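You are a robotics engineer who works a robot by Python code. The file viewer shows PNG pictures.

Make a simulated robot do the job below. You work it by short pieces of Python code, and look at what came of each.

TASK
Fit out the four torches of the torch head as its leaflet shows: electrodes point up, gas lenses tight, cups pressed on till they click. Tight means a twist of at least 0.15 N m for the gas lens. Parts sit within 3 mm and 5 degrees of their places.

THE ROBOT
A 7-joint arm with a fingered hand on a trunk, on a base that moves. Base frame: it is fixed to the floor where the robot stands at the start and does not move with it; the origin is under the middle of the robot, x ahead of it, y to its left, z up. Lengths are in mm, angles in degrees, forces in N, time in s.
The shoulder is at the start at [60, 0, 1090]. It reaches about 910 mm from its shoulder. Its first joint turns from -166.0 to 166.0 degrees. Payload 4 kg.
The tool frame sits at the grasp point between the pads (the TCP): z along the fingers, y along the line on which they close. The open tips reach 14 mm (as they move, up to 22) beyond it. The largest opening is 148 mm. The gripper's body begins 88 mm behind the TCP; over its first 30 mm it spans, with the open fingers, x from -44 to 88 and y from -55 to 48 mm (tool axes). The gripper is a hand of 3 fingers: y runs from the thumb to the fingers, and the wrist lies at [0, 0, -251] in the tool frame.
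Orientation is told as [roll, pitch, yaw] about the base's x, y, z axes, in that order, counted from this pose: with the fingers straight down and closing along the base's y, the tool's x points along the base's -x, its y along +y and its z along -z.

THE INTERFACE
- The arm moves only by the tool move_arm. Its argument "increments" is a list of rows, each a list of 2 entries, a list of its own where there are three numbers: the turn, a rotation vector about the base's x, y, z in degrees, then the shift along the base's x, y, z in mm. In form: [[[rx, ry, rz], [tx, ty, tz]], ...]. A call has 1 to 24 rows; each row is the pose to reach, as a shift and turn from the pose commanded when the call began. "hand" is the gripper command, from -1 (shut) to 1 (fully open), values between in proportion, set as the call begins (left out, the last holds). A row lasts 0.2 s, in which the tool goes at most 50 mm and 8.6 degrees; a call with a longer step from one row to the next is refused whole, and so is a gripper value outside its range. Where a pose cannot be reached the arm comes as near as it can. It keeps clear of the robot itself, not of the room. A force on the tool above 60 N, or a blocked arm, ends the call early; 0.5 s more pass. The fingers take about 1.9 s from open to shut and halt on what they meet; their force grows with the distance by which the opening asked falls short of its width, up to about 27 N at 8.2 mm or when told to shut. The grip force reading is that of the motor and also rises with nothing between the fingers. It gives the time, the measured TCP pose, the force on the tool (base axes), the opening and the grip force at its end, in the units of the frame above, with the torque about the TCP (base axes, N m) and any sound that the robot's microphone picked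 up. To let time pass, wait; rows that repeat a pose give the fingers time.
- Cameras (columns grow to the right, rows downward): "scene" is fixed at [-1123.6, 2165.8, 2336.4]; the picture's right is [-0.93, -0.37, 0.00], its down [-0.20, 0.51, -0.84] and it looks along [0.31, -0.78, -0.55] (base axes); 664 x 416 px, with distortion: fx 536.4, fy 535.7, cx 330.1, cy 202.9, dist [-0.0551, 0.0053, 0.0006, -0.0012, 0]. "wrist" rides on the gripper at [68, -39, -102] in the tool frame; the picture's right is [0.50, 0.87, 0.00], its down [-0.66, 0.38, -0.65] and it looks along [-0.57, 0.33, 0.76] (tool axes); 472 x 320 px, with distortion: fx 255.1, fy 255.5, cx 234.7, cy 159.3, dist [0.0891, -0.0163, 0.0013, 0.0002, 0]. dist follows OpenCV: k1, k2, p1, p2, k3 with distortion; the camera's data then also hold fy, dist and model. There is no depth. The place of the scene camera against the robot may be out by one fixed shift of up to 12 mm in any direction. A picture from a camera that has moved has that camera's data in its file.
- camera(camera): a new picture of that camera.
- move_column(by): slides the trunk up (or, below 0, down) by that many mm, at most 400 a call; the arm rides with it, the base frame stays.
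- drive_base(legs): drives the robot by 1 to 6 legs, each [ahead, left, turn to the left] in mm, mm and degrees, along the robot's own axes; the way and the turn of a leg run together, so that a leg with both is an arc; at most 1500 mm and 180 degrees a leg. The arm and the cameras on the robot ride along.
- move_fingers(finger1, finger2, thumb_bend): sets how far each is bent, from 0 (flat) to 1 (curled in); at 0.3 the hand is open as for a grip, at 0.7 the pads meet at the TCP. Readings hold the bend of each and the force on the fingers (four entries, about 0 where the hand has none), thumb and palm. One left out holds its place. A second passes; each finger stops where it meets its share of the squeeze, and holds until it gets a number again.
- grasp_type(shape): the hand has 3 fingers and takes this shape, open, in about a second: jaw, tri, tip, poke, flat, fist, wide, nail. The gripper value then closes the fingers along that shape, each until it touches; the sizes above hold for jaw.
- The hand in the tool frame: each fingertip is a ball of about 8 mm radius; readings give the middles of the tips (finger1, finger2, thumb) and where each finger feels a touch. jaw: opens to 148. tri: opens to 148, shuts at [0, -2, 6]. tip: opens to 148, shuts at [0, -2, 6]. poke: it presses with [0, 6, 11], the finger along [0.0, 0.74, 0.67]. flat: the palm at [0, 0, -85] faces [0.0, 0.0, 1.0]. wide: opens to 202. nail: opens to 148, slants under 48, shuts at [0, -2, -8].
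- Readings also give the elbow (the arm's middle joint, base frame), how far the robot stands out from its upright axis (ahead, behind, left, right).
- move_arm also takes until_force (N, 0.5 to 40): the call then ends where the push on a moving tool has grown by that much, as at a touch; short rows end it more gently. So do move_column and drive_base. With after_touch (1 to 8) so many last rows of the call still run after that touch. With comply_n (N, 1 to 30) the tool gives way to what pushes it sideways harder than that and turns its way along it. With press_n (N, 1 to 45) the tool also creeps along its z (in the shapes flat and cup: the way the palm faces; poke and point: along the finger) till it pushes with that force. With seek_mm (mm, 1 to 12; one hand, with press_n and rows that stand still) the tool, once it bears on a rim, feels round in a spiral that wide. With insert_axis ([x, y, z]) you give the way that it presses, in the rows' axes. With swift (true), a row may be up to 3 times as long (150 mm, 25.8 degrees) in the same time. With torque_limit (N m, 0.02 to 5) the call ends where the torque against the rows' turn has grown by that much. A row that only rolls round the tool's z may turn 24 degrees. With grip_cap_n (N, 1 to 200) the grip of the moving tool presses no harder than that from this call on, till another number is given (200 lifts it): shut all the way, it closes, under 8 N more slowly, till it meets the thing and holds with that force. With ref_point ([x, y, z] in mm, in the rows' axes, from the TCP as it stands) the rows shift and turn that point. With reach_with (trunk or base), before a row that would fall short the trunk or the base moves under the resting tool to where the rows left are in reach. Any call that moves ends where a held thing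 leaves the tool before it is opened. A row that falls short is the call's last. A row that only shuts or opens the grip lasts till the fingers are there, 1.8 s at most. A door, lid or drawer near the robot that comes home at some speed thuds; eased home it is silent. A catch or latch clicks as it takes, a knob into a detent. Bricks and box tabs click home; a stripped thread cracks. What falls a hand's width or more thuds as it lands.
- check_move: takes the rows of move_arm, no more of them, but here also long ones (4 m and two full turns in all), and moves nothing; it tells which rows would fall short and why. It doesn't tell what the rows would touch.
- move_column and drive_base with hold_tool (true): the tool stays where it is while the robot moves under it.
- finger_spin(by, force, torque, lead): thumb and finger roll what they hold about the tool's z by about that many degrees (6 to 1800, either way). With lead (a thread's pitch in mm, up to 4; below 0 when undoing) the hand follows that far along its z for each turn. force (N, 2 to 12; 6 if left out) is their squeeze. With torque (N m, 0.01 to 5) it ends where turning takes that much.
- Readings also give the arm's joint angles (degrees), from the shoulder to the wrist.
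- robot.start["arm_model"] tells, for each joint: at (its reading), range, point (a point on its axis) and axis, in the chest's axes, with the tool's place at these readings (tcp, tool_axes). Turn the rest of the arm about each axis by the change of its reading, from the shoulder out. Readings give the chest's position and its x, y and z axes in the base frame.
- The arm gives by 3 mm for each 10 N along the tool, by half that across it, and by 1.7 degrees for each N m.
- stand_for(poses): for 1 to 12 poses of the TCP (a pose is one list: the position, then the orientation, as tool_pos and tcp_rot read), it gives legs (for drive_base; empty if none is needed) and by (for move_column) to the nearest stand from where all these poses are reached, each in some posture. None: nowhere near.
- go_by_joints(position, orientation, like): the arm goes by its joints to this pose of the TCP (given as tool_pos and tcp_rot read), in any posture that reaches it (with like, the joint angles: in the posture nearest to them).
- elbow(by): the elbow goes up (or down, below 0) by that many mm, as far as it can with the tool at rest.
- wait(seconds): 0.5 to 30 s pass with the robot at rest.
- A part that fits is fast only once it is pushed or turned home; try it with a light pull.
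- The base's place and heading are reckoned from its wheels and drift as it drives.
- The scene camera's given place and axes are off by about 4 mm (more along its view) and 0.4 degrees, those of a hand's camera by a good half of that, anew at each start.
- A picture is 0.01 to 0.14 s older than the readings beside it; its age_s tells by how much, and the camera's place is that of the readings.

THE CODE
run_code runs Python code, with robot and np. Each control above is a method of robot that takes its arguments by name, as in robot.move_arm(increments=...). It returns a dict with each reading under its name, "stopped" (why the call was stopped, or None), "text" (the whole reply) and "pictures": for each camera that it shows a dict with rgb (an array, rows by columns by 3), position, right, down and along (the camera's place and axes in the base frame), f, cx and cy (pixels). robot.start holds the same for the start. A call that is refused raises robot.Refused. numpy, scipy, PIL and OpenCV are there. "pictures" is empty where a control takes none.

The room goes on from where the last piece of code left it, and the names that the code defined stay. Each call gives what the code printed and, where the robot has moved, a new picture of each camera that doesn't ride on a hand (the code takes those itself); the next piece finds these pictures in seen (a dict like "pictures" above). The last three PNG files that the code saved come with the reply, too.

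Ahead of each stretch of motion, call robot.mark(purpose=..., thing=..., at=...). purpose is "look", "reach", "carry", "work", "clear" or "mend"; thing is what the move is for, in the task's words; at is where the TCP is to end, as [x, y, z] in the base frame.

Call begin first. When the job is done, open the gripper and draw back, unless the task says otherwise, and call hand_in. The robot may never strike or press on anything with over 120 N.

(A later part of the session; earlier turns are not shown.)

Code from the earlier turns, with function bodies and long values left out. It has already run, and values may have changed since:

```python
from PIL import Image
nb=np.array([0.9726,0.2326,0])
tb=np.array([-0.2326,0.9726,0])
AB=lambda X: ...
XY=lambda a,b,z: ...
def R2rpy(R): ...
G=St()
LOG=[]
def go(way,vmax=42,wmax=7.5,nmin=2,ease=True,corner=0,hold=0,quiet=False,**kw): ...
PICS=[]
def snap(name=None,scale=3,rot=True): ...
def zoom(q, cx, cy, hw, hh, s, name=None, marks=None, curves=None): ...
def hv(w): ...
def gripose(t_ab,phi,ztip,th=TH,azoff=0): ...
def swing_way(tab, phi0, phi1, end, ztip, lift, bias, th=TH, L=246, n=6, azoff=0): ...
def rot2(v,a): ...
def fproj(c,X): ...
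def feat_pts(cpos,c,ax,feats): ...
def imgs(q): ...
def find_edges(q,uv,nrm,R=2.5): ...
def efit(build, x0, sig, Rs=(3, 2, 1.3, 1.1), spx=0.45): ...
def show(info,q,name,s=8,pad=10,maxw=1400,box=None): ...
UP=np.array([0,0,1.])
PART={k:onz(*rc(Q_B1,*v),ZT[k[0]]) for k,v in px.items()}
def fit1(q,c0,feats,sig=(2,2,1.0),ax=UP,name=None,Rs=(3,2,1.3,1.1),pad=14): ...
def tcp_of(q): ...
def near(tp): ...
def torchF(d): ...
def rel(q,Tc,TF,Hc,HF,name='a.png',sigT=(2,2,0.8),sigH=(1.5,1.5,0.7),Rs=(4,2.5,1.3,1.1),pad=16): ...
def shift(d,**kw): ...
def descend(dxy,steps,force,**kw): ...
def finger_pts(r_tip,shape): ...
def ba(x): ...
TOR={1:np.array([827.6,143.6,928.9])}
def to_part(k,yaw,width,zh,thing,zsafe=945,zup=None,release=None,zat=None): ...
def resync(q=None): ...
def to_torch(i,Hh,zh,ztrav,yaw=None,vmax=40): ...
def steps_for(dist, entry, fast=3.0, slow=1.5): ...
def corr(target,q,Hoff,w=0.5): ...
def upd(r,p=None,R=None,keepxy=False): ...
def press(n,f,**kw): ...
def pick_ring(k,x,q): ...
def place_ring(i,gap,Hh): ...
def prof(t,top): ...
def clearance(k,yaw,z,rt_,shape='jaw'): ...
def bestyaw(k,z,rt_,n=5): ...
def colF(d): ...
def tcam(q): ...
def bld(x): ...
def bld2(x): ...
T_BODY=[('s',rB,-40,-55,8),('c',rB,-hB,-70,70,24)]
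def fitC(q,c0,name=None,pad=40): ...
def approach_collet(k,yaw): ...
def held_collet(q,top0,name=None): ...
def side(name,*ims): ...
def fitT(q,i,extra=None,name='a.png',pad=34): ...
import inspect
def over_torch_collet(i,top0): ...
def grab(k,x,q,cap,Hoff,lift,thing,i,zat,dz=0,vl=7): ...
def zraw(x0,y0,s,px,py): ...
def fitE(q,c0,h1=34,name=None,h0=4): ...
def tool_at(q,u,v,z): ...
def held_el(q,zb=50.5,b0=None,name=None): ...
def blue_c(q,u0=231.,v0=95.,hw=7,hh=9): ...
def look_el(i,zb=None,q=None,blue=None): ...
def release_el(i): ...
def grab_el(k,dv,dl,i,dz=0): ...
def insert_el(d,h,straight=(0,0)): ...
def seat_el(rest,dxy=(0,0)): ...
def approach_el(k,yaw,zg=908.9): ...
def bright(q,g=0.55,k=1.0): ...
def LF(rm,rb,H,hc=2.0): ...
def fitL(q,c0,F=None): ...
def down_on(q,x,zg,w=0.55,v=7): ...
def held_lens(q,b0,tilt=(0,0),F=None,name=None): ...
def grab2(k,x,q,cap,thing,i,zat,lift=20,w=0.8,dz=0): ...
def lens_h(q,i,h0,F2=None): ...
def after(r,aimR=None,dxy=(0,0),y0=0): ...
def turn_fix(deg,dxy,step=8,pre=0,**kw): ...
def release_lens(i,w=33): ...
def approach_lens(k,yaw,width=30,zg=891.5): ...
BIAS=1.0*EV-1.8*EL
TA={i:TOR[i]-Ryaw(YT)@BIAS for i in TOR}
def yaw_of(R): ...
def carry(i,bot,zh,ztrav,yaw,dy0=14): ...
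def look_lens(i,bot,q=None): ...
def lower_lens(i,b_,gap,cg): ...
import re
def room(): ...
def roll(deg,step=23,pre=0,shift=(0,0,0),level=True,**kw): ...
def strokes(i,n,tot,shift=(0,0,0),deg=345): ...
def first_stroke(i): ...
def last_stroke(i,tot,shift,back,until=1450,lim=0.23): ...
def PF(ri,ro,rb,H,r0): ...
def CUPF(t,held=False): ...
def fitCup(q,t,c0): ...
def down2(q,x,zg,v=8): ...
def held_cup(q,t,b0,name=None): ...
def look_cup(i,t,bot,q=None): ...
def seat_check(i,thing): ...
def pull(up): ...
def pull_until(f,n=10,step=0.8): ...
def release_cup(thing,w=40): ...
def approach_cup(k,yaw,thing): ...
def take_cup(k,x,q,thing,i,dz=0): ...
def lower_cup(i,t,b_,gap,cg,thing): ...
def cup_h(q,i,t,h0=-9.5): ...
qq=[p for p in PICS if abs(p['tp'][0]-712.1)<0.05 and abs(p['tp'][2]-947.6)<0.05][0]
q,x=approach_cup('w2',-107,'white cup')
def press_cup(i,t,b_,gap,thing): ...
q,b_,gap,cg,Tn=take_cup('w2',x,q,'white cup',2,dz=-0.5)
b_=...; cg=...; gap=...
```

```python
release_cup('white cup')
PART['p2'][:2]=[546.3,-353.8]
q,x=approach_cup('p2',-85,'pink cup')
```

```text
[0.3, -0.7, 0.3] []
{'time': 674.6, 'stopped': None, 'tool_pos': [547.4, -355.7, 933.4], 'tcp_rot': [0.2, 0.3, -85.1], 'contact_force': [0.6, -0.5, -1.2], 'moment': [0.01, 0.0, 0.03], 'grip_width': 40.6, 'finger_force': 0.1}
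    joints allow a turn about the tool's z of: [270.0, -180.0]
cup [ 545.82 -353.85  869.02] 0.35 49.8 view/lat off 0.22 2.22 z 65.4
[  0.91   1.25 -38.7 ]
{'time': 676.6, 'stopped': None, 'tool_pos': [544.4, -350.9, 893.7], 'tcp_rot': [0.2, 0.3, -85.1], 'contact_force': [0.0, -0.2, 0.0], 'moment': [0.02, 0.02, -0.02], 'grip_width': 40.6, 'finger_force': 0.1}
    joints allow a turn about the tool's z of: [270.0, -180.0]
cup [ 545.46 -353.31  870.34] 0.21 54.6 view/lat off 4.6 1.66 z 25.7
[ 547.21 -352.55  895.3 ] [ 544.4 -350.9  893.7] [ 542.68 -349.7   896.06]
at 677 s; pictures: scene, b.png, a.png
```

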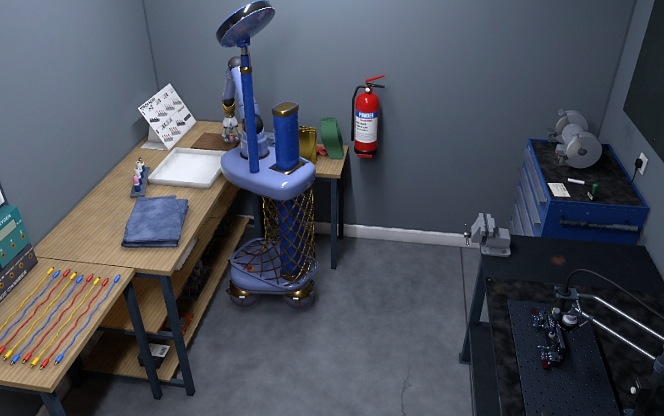

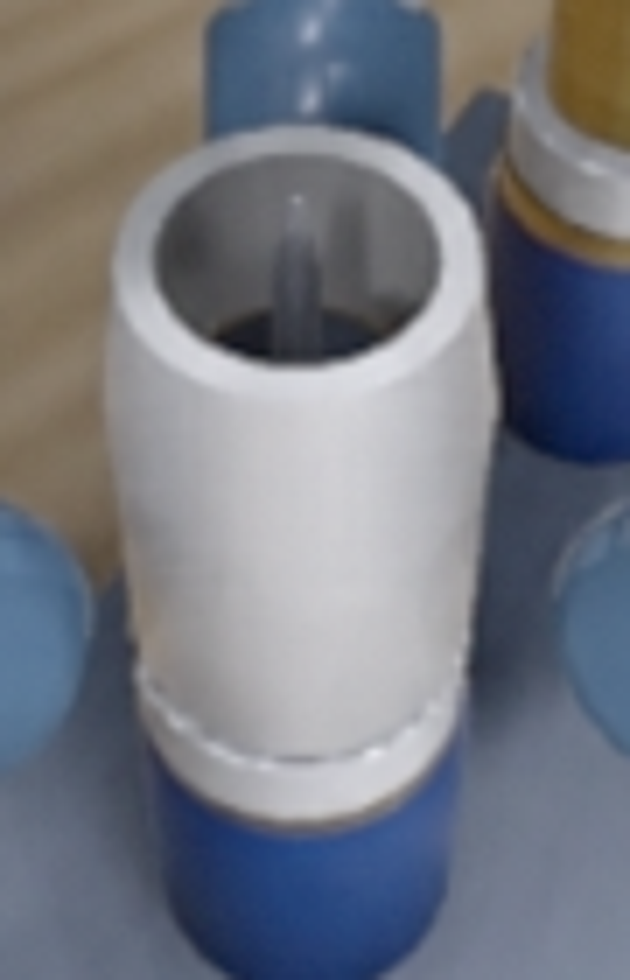

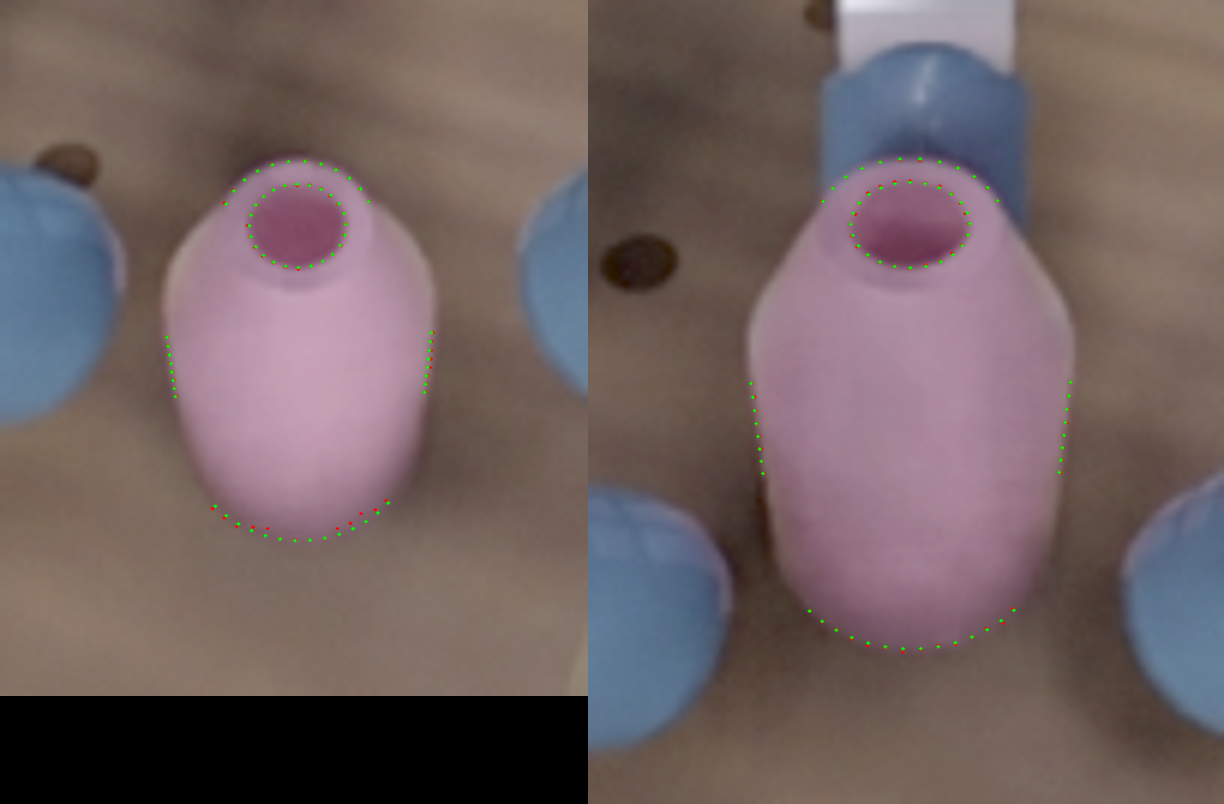

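```python
q,b_,gap,cg,Tn=take_cup('p2',x,q,'pink cup',1,dz=0.5)
if np.linalg.norm(gap[:2])<4.5 and gap[2]<-40:
    r,b_,gap,cg,ok=lower_cup(1,'p',b_,gap,cg,'pink cup')
```

```text
{'time': 677.7, 'stopped': None, 'tool_pos': [548.6, -352.9, 894.5], 'tcp_rot': [0.2, 0.3, -85.1], 'contact_force': [0.2, -0.2, -0.7], 'moment': [-0.04, 0.02, 0.0], 'grip_width': 21.9, 'finger_force': 6.9}
    mean force: [-0.11, 0.0, 0.19]
    touch: [[11.7, 7.0, 5.8], [-12.3, 6.0, 7.0], [-1.5, -14.2, 6.1]]
    joints allow a turn about the tool's z of: [270.0, -180.0]
[2.3, 2.5, 0.1, 0.1, 2.4, 0.1] [[17.5, 10.1, 6.1], [-16.8, 10.0, 5.9], [-0.3, -20.0, 5.4]]
[-0.2, 0.6, -1.1] 22.5 [5.7, 6.1, 0.1, 0.1, 5.9, 0.0] None
25.808091481367683
held bot [-0.09 -1.22 25.96] v/l -0.53 -1.1 top v/l 0.39 -1.04 tilt v/l 1.3 0.1 0.18
{'time': 683.0, 'stopped': None, 'tool_pos': [832.7, 140.3, 998.9], 'tcp_rot': [-0.1, 0.2, -58.7], 'contact_force': [-0.6, 0.1, -0.9], 'moment': [0.0, 0.01, 0.0], 'grip_width': 24.0, 'finger_force': 7.6}
    touch: [[12.3, 6.5, 6.6], [-11.9, 5.6, 5.7], [-1.0, -14.2, 5.1]]
    joints allow a turn about the tool's z of: [190.0, -170.0]
[5.1, 7.0, 0.1, 0.0, 6.6, 0.0]
held bot [-0.56 -1.8  26.  ] v/l -0.41 -1.84 top v/l 1.2 -1.15 tilt v/l 2.2 0.9 0.19
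torch [827.46 143.52 929.31] 0.13
gap [ -2.7    4.44 -43.79] v/l -4.32 2.67 cmd gap [  0.24   0.71 -46.11] z cam/tool/cmd 999.1 998.9 1001.3080914813677
at 683 s; pictures: scene, b.png, a.png
```

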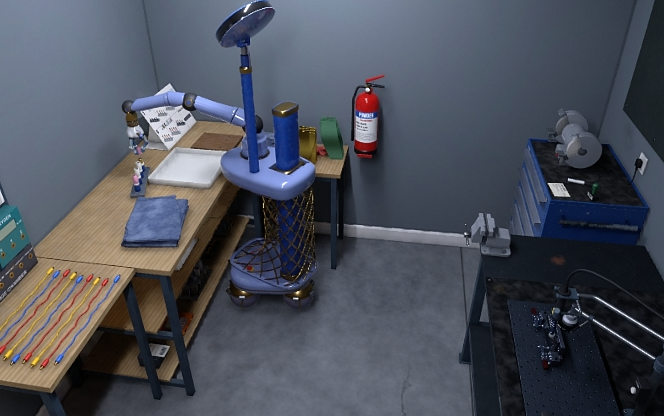

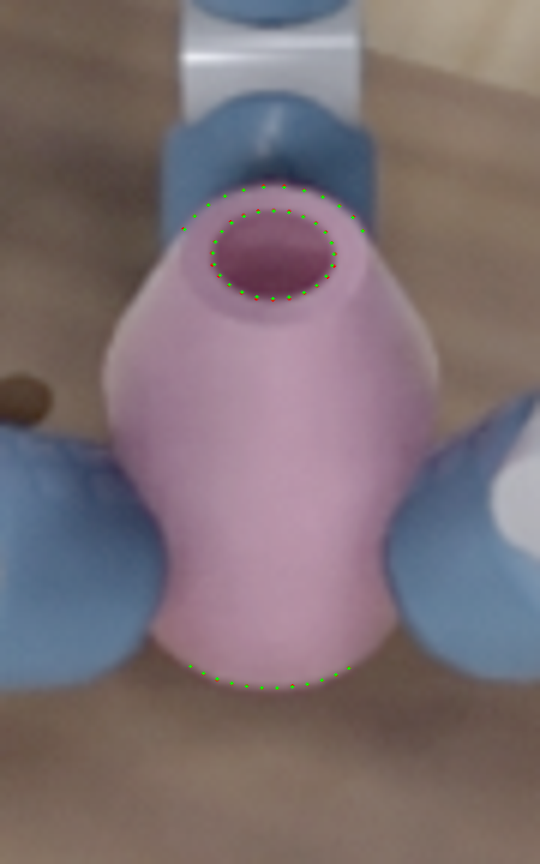

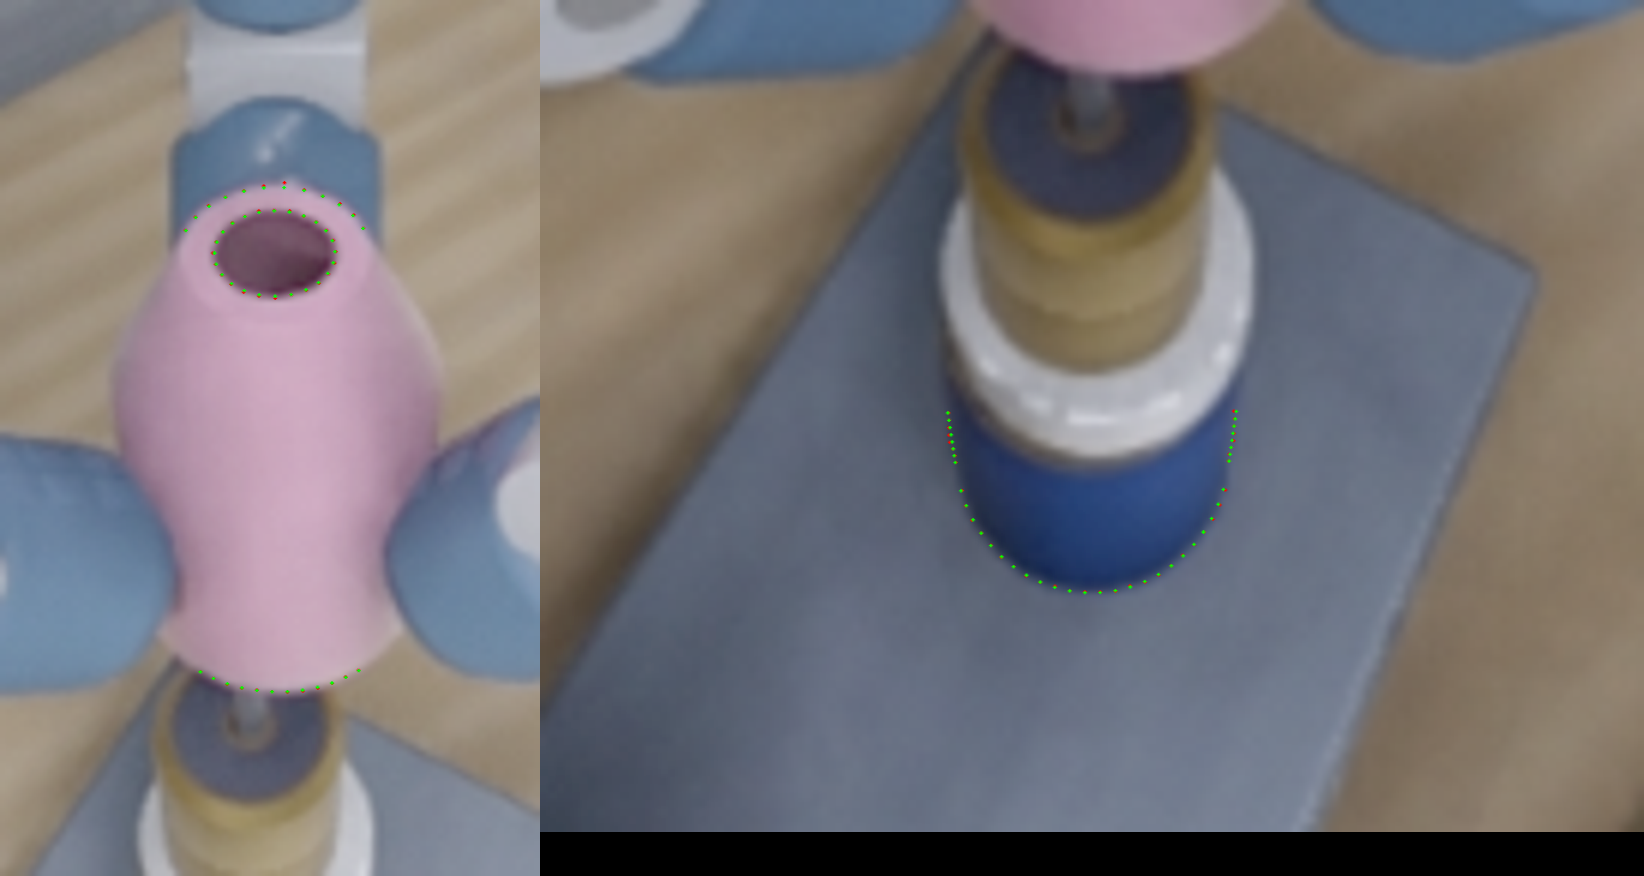

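```python
r,b_,gap,cg,ok=lower_cup(1,'p',b_,gap,0.55*gap+0.45*cg,'pink cup')
```

```text
{'time': 684.7, 'stopped': None, 'tool_pos': [828.0, 146.7, 979.3], 'tcp_rot': [0.0, 0.1, -58.7], 'contact_force': [-0.1, 0.3, -0.8], 'moment': [0.0, 0.0, 0.03], 'grip_width': 24.0, 'finger_force': 7.3}
    touch: [[11.7, 6.3, 5.3], [-12.5, 5.6, 6.1], [-1.2, -13.5, 5.3]]
    joints allow a turn about the tool's z of: [190.0, -180.0]
held bot [-0.68 -1.78 26.03] v/l -0.3 -1.88 top v/l 1.25 -1.16 tilt v/l 2.1 1.0 0.15
torch [826.76 142.94 929.16] 0.19
gap [  1.2   -1.19 -24.26] v/l 1.7 -0.46 cmd gap [  2.27  -2.89 -24.78] z cam/tool/cmd 979.4 979.3 980.0159539522281
{'time': 688.5, 'stopped': "stopped in row 17: the force on the tool changed by as much as was asked; the commanded pose now lies on the row's line, as far along as the tool got", 'tool_pos': [829.8, 145.2, 944.6], 'tcp_rot': [-0.1, 0.1, -58.7], 'contact_force': [0.7, -1.2, 1.2], 'moment': [-0.01, -0.03, 0.01], 'grip_width': 22.7, 'finger_force': 7.6}
    touch: [[11.6, 5.7, 5.3], [-13.1, 6.0, 6.1], [-1.2, -14.3, 6.7]]
    joints allow a turn about the tool's z of: [190.0, -180.0]
    heard: snap
    stopped in row 17: the force on the tool changed by as much as was asked; the commanded pose now lies on the row's line, as far along as the tool got
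torch [827.95 143.4  929.36] 0.22
cup bottom rel stud top -7.83 +- 0.37 [828.06 143.62 929.43] 0.3
t 689.8 pos [829.9, 145.4, 945.1] [0.0, 0.1, -58.7] F [0.7, -2.1, -2.3] M [-0.01, -0.04, 0.02] w 23.5 [3.9, 7.0, 0.0, 0.1, 7.0, 0.0] j7 -4.8 stopped in row 4: the force on the tool changed by as much as was asked; the commanded pose now lies on the row's line, as far along as the tool got []
torch [827.92 143.3  929.51] 0.21
cup bottom rel stud top -7.95 +- 0.37 [828.06 143.54 929.54] 0.34
ok True
at 690 s; pictures: scene, a.png
```

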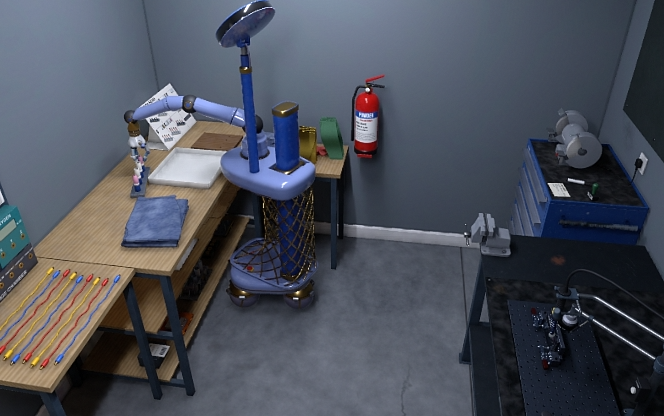

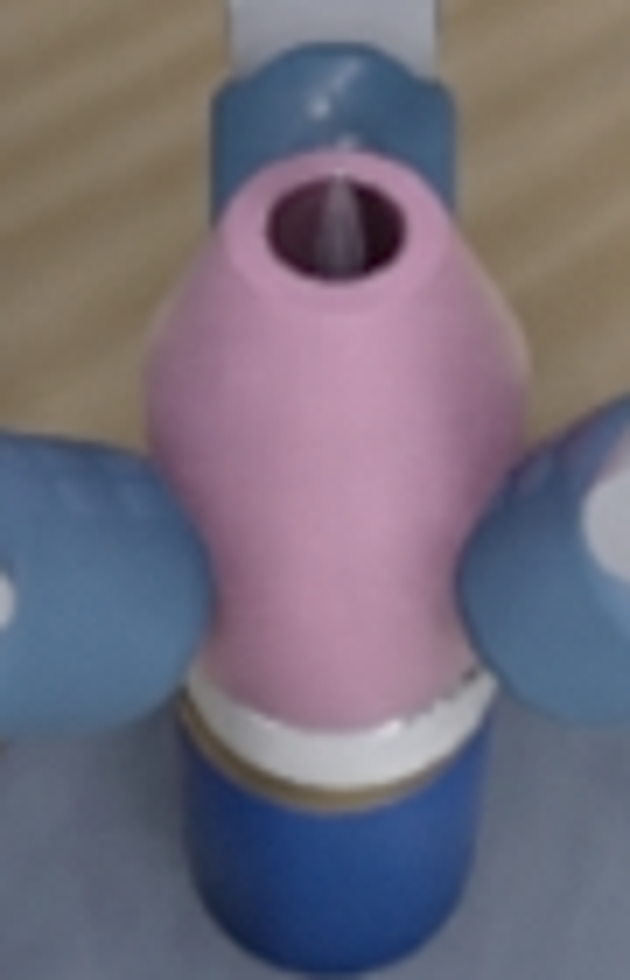

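```python
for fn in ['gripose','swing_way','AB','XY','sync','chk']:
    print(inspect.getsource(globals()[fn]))
def fld(t,k):
    m=re.search(r'^'+re.escape(k)+r': (.*)$',t,re.M); return m.group(1) if m else None
for i,t in enumerate(LOG):
    tm=float(fld(t,'time') or 0)
    if tm<125: print(i,tm,fld(t,'tool_pos'),fld(t,'tcp_rot'),'F',fld(t,'contact_force'),'w',fld(t,'grip_width'),fld(t,'finger forces'),fld(t,'robot x, y, heading'),fld(t,'shape'),[l[:50] for l in t.split('\n') if l.startswith(('stopped','heard'))])
```

```text
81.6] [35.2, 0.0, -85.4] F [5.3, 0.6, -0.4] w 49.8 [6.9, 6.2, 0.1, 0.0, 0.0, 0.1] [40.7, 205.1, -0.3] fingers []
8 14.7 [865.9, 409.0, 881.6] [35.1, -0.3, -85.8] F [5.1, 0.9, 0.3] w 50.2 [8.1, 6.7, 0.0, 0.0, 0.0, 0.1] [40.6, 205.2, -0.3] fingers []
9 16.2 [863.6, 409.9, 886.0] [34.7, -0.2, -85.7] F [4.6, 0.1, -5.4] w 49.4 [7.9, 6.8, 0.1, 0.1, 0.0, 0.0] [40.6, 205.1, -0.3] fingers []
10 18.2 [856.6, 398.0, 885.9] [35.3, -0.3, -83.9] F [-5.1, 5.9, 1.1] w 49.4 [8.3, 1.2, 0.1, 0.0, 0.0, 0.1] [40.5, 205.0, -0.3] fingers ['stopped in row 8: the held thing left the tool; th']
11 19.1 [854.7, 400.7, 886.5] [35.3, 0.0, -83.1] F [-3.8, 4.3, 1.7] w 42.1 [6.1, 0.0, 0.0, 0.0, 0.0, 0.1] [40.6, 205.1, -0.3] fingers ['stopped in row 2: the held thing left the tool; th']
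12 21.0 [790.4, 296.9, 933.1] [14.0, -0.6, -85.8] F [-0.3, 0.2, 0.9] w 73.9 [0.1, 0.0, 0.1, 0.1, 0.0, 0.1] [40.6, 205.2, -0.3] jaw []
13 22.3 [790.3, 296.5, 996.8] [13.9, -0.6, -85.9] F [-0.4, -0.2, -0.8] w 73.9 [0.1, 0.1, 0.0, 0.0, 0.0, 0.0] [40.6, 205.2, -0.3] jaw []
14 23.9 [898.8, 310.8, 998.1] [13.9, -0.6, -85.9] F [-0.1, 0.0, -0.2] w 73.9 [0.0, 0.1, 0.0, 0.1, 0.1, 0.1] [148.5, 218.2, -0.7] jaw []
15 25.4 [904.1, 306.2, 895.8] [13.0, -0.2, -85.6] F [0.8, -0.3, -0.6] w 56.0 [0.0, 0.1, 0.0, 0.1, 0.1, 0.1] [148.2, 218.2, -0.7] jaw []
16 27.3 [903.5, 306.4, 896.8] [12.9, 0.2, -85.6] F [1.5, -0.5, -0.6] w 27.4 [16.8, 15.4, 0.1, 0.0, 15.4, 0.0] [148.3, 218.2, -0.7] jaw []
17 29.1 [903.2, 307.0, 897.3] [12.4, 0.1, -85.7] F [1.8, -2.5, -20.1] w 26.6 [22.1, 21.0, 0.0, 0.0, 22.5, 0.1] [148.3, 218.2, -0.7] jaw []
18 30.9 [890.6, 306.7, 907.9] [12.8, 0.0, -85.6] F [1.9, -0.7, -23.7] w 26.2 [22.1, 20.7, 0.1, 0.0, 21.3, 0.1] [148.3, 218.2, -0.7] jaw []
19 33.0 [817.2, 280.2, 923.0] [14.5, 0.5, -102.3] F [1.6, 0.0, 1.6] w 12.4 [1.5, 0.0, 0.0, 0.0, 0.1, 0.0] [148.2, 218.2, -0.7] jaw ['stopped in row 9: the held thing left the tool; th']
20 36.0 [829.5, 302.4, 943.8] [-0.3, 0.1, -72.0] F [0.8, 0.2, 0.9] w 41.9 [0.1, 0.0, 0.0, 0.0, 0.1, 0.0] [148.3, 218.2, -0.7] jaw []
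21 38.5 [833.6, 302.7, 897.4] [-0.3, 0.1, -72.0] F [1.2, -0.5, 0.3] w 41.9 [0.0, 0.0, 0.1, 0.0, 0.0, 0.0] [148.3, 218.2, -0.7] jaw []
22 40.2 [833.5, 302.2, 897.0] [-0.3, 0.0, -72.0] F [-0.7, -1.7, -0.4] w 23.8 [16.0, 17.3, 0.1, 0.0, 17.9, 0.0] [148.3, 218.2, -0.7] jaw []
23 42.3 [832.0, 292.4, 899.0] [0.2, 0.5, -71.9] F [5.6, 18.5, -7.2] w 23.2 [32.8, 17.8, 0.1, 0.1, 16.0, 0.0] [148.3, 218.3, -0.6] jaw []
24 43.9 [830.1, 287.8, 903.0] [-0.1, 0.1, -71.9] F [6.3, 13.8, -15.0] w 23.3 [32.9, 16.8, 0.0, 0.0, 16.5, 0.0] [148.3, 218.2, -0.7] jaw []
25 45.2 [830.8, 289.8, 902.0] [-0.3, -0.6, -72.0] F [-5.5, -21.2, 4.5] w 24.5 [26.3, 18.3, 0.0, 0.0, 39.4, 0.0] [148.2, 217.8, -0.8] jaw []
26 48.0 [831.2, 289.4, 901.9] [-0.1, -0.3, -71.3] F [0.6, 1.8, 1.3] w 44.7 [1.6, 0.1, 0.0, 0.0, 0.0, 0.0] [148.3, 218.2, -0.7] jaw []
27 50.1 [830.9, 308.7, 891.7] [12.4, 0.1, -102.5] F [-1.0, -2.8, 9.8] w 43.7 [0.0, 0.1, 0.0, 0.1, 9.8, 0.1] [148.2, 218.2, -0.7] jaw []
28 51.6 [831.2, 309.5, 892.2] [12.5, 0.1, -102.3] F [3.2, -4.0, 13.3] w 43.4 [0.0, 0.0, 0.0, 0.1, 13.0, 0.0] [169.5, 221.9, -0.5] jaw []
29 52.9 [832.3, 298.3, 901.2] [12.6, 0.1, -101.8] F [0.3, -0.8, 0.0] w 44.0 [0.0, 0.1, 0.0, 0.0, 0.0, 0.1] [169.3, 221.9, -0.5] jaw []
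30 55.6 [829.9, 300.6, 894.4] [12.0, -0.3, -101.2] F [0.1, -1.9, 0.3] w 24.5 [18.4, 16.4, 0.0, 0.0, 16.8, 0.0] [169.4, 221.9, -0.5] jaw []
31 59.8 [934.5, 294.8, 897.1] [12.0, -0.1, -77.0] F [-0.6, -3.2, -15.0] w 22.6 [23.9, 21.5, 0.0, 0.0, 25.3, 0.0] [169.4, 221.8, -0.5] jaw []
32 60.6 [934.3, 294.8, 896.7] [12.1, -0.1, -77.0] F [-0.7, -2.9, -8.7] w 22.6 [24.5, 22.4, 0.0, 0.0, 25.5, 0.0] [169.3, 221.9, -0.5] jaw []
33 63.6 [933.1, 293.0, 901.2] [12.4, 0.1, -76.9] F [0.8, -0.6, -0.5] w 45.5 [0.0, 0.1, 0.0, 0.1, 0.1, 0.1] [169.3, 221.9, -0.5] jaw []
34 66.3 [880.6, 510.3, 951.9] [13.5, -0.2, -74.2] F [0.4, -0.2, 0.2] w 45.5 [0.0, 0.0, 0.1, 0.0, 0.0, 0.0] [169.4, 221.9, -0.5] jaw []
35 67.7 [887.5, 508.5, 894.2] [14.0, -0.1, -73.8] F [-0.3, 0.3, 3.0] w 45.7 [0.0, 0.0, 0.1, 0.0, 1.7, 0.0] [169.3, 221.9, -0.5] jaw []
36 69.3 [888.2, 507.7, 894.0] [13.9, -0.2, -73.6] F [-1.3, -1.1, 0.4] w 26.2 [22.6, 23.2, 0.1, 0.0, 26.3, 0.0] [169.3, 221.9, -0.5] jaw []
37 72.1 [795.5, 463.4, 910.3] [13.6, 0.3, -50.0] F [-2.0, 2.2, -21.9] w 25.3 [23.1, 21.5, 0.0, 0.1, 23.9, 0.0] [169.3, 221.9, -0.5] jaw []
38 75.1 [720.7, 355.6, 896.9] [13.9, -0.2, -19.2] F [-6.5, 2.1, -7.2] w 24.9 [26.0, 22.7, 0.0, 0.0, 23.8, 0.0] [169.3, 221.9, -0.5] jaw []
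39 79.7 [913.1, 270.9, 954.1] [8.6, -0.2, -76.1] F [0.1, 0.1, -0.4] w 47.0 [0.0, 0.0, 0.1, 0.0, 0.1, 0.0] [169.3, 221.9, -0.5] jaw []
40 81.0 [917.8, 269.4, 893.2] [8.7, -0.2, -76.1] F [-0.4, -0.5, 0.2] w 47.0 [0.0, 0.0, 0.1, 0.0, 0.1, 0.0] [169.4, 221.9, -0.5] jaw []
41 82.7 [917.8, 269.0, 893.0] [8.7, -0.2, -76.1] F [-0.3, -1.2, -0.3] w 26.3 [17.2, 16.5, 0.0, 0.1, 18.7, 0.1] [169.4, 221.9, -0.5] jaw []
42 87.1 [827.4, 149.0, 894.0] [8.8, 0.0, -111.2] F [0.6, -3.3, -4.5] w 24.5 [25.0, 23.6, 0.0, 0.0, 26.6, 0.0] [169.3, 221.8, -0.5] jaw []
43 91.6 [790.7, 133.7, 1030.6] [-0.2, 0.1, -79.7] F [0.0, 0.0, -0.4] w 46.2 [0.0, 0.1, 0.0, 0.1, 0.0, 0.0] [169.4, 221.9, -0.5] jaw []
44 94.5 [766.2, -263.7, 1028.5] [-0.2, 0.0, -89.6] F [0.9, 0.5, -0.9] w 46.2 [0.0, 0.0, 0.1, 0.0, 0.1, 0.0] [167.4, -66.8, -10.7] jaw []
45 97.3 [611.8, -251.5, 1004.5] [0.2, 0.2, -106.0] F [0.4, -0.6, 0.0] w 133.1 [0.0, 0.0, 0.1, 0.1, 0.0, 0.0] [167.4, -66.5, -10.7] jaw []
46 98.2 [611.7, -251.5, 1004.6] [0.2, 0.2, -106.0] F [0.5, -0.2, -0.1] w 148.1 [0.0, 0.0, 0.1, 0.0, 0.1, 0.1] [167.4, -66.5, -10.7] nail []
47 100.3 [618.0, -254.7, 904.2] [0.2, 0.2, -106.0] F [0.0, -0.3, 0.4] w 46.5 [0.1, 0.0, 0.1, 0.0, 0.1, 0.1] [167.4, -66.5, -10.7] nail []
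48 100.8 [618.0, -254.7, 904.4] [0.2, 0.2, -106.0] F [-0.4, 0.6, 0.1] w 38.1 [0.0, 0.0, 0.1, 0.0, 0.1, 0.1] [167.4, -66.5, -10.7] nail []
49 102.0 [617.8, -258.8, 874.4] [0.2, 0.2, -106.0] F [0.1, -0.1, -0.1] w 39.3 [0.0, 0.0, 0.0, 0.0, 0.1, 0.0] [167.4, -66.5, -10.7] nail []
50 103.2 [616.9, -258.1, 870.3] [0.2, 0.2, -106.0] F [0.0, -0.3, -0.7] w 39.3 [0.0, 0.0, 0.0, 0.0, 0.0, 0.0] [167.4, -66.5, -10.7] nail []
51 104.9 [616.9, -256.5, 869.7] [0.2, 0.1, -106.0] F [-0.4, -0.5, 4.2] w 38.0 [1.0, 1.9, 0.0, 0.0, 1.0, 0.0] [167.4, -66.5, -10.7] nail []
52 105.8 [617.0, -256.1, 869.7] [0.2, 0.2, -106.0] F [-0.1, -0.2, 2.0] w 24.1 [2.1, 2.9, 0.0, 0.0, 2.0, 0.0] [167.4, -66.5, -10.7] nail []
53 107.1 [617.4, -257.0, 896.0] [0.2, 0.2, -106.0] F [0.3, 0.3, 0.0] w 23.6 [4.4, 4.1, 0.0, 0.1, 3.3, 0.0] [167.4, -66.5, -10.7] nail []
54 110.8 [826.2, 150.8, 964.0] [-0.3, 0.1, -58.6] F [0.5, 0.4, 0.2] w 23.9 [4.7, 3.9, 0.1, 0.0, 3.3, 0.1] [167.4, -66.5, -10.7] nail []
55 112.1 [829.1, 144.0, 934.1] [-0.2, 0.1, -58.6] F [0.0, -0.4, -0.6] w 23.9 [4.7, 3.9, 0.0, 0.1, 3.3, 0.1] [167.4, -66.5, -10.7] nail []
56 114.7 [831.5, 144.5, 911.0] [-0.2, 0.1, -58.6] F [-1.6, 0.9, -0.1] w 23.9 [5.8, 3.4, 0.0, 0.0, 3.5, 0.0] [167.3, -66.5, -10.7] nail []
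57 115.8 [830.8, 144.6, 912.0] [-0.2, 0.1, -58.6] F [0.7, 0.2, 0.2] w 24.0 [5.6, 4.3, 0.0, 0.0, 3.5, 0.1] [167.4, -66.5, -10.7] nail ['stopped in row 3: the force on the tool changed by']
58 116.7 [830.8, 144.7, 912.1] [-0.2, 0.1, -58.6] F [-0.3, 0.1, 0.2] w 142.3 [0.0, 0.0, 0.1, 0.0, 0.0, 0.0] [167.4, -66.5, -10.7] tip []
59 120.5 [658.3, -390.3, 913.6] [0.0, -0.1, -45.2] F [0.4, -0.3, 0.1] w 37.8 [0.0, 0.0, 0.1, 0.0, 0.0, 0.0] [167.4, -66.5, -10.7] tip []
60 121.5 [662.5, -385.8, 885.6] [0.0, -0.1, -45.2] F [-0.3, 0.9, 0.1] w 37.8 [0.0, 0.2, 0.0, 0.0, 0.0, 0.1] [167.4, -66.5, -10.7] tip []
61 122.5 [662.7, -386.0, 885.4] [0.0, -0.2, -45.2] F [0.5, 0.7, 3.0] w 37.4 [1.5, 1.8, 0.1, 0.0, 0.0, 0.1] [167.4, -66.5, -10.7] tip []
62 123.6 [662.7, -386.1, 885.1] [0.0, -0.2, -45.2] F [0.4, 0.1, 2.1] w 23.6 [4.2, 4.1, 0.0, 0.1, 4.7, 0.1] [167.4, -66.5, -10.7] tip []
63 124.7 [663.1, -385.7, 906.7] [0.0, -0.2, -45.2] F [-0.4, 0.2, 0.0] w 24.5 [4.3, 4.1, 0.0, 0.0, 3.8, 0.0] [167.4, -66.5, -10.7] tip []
at 690 s; pictures: none, as the robot has not moved
```

```python
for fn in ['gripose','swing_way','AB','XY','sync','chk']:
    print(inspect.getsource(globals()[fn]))
print(nb,tb)
for i in (36,37,38,39,40,41,42,43,44): print(i,fld(LOG[i],'joint angles'),fld(LOG[i],'moment'),fld(LOG[i],'fingertips'),fld(LOG[i],'stands out'),fld(LOG[i],'chest position'))
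print([AB(TA[i]) for i in TA]); print(G.last['text'])
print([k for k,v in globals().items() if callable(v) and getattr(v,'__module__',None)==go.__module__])
```

```text
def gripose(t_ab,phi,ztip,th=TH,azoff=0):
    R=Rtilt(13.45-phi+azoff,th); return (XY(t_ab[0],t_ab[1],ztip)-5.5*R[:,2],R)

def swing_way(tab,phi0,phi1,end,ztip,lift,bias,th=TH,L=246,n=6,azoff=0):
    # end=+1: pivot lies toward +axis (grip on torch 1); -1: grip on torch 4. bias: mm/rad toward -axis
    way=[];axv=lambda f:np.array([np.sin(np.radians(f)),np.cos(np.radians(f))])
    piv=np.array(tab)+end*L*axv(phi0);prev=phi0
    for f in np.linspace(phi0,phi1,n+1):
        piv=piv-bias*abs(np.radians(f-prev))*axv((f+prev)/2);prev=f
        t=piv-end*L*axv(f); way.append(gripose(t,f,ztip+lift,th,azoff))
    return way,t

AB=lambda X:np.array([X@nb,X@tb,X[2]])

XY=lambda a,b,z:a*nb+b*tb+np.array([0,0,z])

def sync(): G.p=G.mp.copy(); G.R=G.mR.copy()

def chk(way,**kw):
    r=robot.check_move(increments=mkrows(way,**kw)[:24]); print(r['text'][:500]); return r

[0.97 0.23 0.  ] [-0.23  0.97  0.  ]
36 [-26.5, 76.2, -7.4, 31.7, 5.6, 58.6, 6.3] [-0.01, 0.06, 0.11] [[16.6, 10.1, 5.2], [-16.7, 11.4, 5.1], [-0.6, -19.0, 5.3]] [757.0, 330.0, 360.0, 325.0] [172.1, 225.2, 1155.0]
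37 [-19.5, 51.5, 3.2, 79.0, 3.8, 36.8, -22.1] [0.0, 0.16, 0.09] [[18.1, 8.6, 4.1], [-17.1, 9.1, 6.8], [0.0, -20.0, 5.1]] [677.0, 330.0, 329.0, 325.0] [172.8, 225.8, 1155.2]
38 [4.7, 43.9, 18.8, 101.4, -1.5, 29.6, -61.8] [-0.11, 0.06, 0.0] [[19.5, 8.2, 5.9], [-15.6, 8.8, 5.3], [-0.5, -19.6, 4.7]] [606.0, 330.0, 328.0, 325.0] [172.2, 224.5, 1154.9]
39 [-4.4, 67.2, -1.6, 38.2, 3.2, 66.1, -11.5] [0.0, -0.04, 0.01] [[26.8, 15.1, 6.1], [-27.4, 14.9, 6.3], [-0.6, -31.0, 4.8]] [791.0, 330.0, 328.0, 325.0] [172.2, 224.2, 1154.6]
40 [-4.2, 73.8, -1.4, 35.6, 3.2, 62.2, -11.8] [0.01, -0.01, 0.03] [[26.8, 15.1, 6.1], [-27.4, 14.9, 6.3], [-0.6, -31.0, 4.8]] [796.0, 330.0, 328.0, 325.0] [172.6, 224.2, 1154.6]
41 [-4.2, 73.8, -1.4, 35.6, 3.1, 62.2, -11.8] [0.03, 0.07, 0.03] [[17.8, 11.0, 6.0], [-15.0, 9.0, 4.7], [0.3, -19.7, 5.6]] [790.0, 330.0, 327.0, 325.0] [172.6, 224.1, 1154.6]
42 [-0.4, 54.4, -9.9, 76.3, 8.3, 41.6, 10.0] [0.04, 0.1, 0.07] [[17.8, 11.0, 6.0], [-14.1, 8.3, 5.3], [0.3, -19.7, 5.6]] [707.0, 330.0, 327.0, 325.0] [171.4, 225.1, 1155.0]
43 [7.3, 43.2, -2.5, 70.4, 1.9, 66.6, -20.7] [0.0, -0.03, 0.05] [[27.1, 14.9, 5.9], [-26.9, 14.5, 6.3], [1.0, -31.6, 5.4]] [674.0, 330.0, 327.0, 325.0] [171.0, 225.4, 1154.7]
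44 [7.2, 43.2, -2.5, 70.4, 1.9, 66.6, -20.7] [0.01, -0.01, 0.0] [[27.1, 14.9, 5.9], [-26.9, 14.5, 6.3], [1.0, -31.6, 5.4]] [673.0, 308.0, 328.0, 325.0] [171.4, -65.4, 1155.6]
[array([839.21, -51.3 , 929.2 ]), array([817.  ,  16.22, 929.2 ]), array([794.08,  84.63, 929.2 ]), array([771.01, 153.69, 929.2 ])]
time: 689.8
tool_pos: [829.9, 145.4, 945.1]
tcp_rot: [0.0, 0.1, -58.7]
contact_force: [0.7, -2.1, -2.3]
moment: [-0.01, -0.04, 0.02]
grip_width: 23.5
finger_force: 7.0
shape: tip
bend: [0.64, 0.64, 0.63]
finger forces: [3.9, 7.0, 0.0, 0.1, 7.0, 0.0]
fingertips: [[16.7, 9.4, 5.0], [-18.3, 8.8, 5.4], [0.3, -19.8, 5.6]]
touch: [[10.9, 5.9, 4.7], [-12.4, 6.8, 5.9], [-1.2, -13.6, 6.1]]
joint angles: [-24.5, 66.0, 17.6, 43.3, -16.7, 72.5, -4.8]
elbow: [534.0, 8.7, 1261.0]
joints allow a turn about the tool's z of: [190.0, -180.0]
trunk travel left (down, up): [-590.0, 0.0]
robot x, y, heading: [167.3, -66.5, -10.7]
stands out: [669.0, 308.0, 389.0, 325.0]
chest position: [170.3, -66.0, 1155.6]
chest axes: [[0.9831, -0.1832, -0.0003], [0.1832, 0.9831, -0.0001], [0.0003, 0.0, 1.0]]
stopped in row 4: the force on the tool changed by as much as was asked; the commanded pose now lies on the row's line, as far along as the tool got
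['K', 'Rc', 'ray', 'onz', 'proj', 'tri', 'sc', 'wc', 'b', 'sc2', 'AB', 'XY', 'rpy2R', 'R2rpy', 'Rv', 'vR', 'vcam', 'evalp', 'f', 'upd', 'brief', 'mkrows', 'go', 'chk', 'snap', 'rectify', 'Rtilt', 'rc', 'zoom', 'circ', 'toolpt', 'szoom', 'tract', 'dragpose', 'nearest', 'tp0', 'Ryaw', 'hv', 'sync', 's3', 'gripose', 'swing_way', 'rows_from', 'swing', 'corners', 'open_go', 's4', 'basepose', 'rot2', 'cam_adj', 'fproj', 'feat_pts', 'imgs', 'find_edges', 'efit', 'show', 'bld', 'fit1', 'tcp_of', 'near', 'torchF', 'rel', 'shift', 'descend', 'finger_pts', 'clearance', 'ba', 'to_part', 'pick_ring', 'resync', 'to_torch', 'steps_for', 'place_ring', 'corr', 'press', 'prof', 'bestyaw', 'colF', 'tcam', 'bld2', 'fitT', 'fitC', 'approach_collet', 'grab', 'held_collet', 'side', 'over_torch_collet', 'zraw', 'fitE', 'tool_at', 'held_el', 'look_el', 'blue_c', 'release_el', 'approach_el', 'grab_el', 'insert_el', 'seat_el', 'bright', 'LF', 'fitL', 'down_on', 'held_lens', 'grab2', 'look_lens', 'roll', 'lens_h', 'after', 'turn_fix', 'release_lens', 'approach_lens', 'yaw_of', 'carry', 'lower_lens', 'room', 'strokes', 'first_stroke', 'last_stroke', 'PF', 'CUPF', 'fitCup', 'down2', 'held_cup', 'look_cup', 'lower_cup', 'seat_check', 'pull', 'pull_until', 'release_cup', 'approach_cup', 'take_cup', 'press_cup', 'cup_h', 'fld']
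at 690 s; pictures: none, as the robot has not moved
```

```python
axv=lambda f:np.array([np.sin(np.radians(f)),np.cos(np.radians(f))])
t1=AB(TA[1])[:2]; t4=AB(TA[4])[:2]; d_=t4-t1; phi=np.degrees(np.arctan2(d_[0],d_[1])); print(t1,t4,phi,np.linalg.norm(d_))
PROF=[(14.8,871,907),(14.3,907,920),(13.8,920,949),(12.5,949,956),(11.8,956,963),(1.6,963,968.5)]
PROFP=[(14.8,871,907),(14.3,907,920),(13.8,920,949),(11.5,949,956),(8.5,956,963),(1.6,963,968.5)]
def hand_clear(p,R,t1ab,phi,r_tip,grip=None,detail=False):
    F=finger_pts(r_tip,'jaw'); X=p+F[:,:3]@R.T; out={}
    for i in (1,2,3,4):
        c=XY(*(t1ab+72*(i-1)*axv(phi)),0)[:2]; m=99
        for rad,z0,z1 in (PROFP if i in(1,4) else PROF):
            if i==grip and z0==871: continue
            dr=np.maximum(np.linalg.norm(X[:,:2]-c,axis=1)-rad,0);dz=np.maximum(np.maximum(X[:,2]-z1,z0-X[:,2]),0); m=min(m,(np.hypot(dr,dz)-F[:,3]).min())
        T=R.T@(np.r_[c,968.5]-p); dx=np.maximum(np.maximum(np.array([-44,-55])-T[:2],T[:2]-np.array([88,48])),0); b=np.hypot(np.linalg.norm(dx),max(T[2]+86,0))
        out[i]=(round(float(m),1),round(float(b),1))
    return out
for az in (-60,-53,-45,-38,-30):
    for zt in (893,):
        p,R=gripose(t1,phi,zt,9,az); print('A',az,zt,hand_clear(p,R,t1,phi,31,1),hand_clear(p,R,t1,phi,20.5,1)[2])
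for phiA in (-53,-50):
  way,te=swing_way(t1,phi,phiA,1,893,14,-12,9,n=60,azoff=-45); t4b=te+216*axv(phiA); print('after A',phiA,te,t4b,way[-1][0])
  for phiB in (-5,-2,1):
    w2,te2=swing_way(t4b,phiA,phiB,-1,893,14,-12,14,n=60,azoff=20); c=te2-108*axv(phiB); print('   B',phiB,te2,c,'off',np.linalg.norm(c-[967,196]).round(1),w2[-1][0])
for az in (4,14,22,30):
    p,R=gripose(t4b,phiA,893,13,az); print('B',az,hand_clear(p,R,te,phiA,31,4),hand_clear(p,R,te,phiA,20.5,4)[3])
```

```text
[839.21 -51.3 ] [771.01 153.69] -18.400931649429143 216.03413546182927
A -60 893 {1: (10.2, 16.9), 2: (9.6, 7.2), 3: (67.2, 56.4), 4: (99.0, 119.6)} (9.8, 7.2)
A -53 893 {1: (10.2, 16.9), 2: (17.0, 7.9), 3: (73.7, 46.8), 4: (99.0, 111.8)} (16.9, 7.9)
A -45 893 {1: (10.2, 16.9), 2: (25.5, 9.0), 3: (82.0, 36.5), 4: (99.0, 106.1)} (24.9, 9.0)
A -38 893 {1: (10.2, 16.9), 2: (31.8, 10.0), 3: (89.6, 33.0), 4: (99.0, 104.5)} (31.2, 10.0)
A -30 893 {1: (10.2, 16.9), 2: (28.5, 11.3), 3: (92.5, 37.4), 4: (99.0, 106.8)} (28.3, 11.3)
after A -53 [953.85  39.87] [781.35 169.87] [917.64 260.33 912.43]
   B -5 [951.64 275.42] [961.05 167.83] off 28.8 [860.46 488.4  912.34]
   B -2 [964.46 276.83] [968.23 168.9 ] off 27.1 [872.55 492.81 912.34]
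   B 1 [977.33 277.58] [975.44 169.59] off 27.7 [884.86 496.58 912.34]
after A -50 [946.33  29.4 ] [780.86 168.25] [912.74 248.44 912.43]
   B -5 [943.63 263.33] [953.04 155.74] off 42.6 [855.48 474.78 912.34]
   B -2 [956.44 264.74] [960.21 156.81] off 39.8 [867.57 479.19 912.34]
   B 1 [969.32 265.48] [967.43 157.5 ] off 38.5 [879.88 482.96 912.34]
B 4 {1: (99.0, 172.1), 2: (71.0, 100.9), 3: (4.6, 32.5), 4: (9.7, 17.9)} (6.7, 32.5)
B 14 {1: (99.0, 165.7), 2: (77.2, 96.3), 3: (12.7, 29.4), 4: (9.7, 17.9)} (13.4, 29.4)
B 22 {1: (99.0, 156.4), 2: (83.2, 89.7), 3: (18.4, 25.7), 4: (9.7, 17.9)} (18.8, 25.7)
B 30 {1: (99.0, 146.9), 2: (89.3, 80.7), 3: (23.9, 20.8), 4: (9.7, 17.9)} (23.7, 20.8)
at 690 s; pictures: none, as the robot has not moved
```

```python
release_cup('pink cup',46)
gA=gripose(t1,phi,893,11.5,-42); print(gA[0],R2rpy(gA[1]))
robot.mark(purpose='reach',thing='torch head',at=gA[0].round().tolist())
r=go([(np.r_[G.p[:2],990],G.R),(np.r_[gA[0][:2],1003],gA[1])],vmax=26,wmax=7,corner=0.5)
def basepose():
    r=G.last; cp=np.array(r['chest position']); ax_=np.array(r['chest axes']); return cp[:2],np.degrees(np.arctan2(ax_[0][1],ax_[0][0]))
bp,hd=basepose(); print(bp,hd,AB(np.r_[bp,0]))
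p1=XY(155,120,0)[:2]; p2=XY(216,181,0)[:2]
l1=rot2(p1-bp,-hd); l2=rot2(p2-p1,-(hd+5)); print(l1,l2)
q=snap('a.png',2)
```

```text
[0.5, 1.1, 0.3] []
[827.06 145.5  898.39] [  11.5     0.   -100.15]
{'time': 693.6, 'stopped': None, 'tool_pos': [826.0, 146.2, 1004.3], 'tcp_rot': [11.5, 0.1, -100.0], 'contact_force': [0.5, 0.7, 0.7], 'moment': [-0.02, -0.01, 0.0], 'grip_width': 45.5, 'finger_force': 0.0}
    joints allow a turn about the tool's z of: [160.0, -230.0]
[170.  -65.8] -10.555951090332146 [ 150.04 -103.54    0.  ]
[-86.4  206.23] [37.81 77.54]
at 694 s; pictures: scene, b.png, a.png
```

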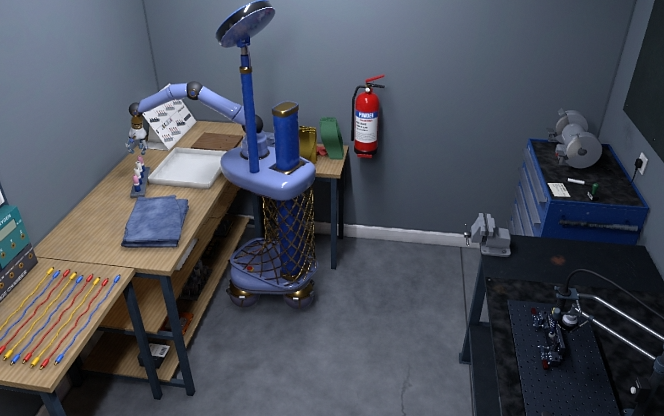

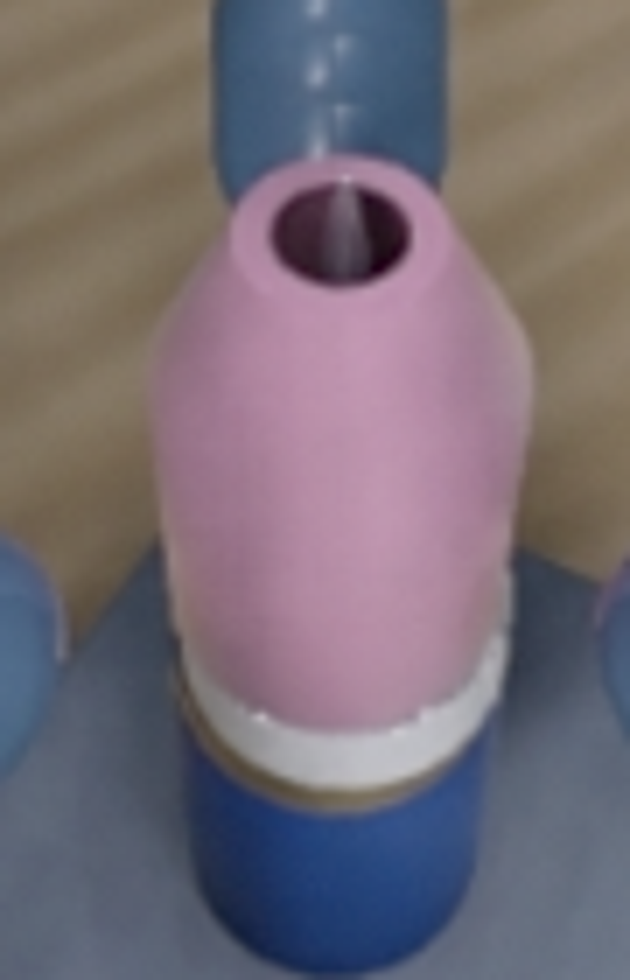

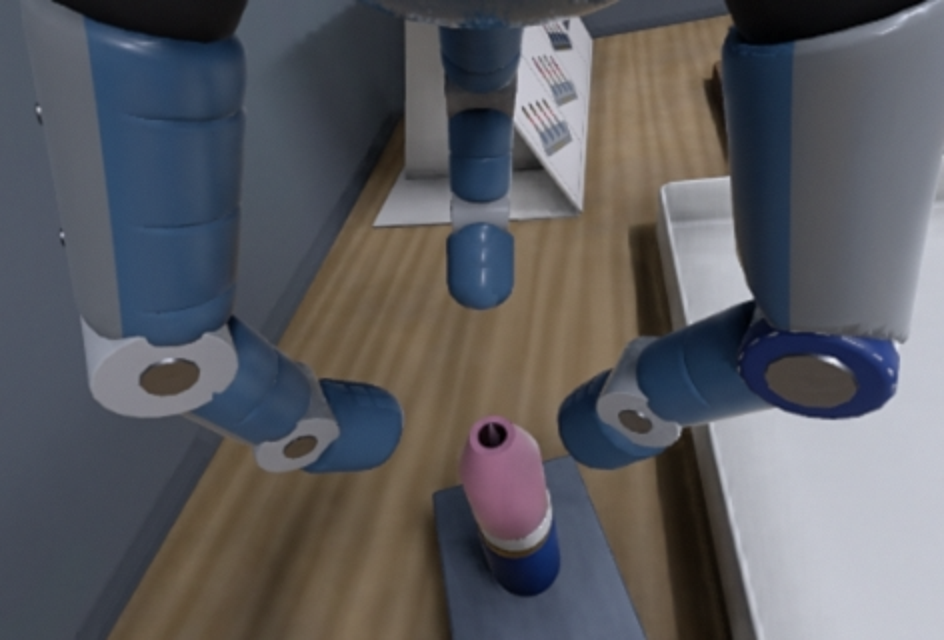

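```python
q=snap('w.png',2)
print(G.last['text'])
sc=robot.camera(camera='scene')['pictures']['scene']
Image.fromarray(sc['rgb']).resize((1328,832),Image.BICUBIC).save('s.png')
print(nb,tb)
way,te=swing_way(t1,phi,-55,1,893,14,-12,11.5,n=60,azoff=-42)
print(way[0][0],way[-1][0],te)
```

```text
time: 693.6
tool_pos: [826.0, 146.2, 1004.3]
tcp_rot: [11.5, 0.1, -100.0]
contact_force: [0.5, 0.7, 0.7]
moment: [-0.02, -0.01, 0.0]
grip_width: 45.5
finger_force: 0.0
shape: tip
bend: [0.58, 0.58, 0.58]
finger forces: [0.1, 0.0, 0.1, 0.1, 0.0, 0.0]
fingertips: [[26.9, 15.6, 6.1], [-27.0, 14.4, 5.6], [-0.4, -30.8, 5.8]]
joint angles: [-29.9, 50.3, 6.7, 63.1, -13.4, 57.8, 39.5]
elbow: [494.8, 20.8, 1340.3]
joints allow a turn about the tool's z of: [160.0, -230.0]
trunk travel left (down, up): [-590.0, 0.0]
robot x, y, heading: [167.4, -66.5, -10.7]
stands out: [640.0, 308.0, 422.0, 325.0]
chest position: [170.0, -65.8, 1155.6]
chest axes: [[0.9831, -0.1832, 0.0], [0.1832, 0.9831, -0.0001], [0.0, 0.0001, 1.0]]
[0.97 0.23 0.  ] [-0.23  0.97  0.  ]
[827.06 145.5  912.39] [920.37 268.25 912.39] [958.56  47.07]
at 694 s; pictures: w.png, s.png
```

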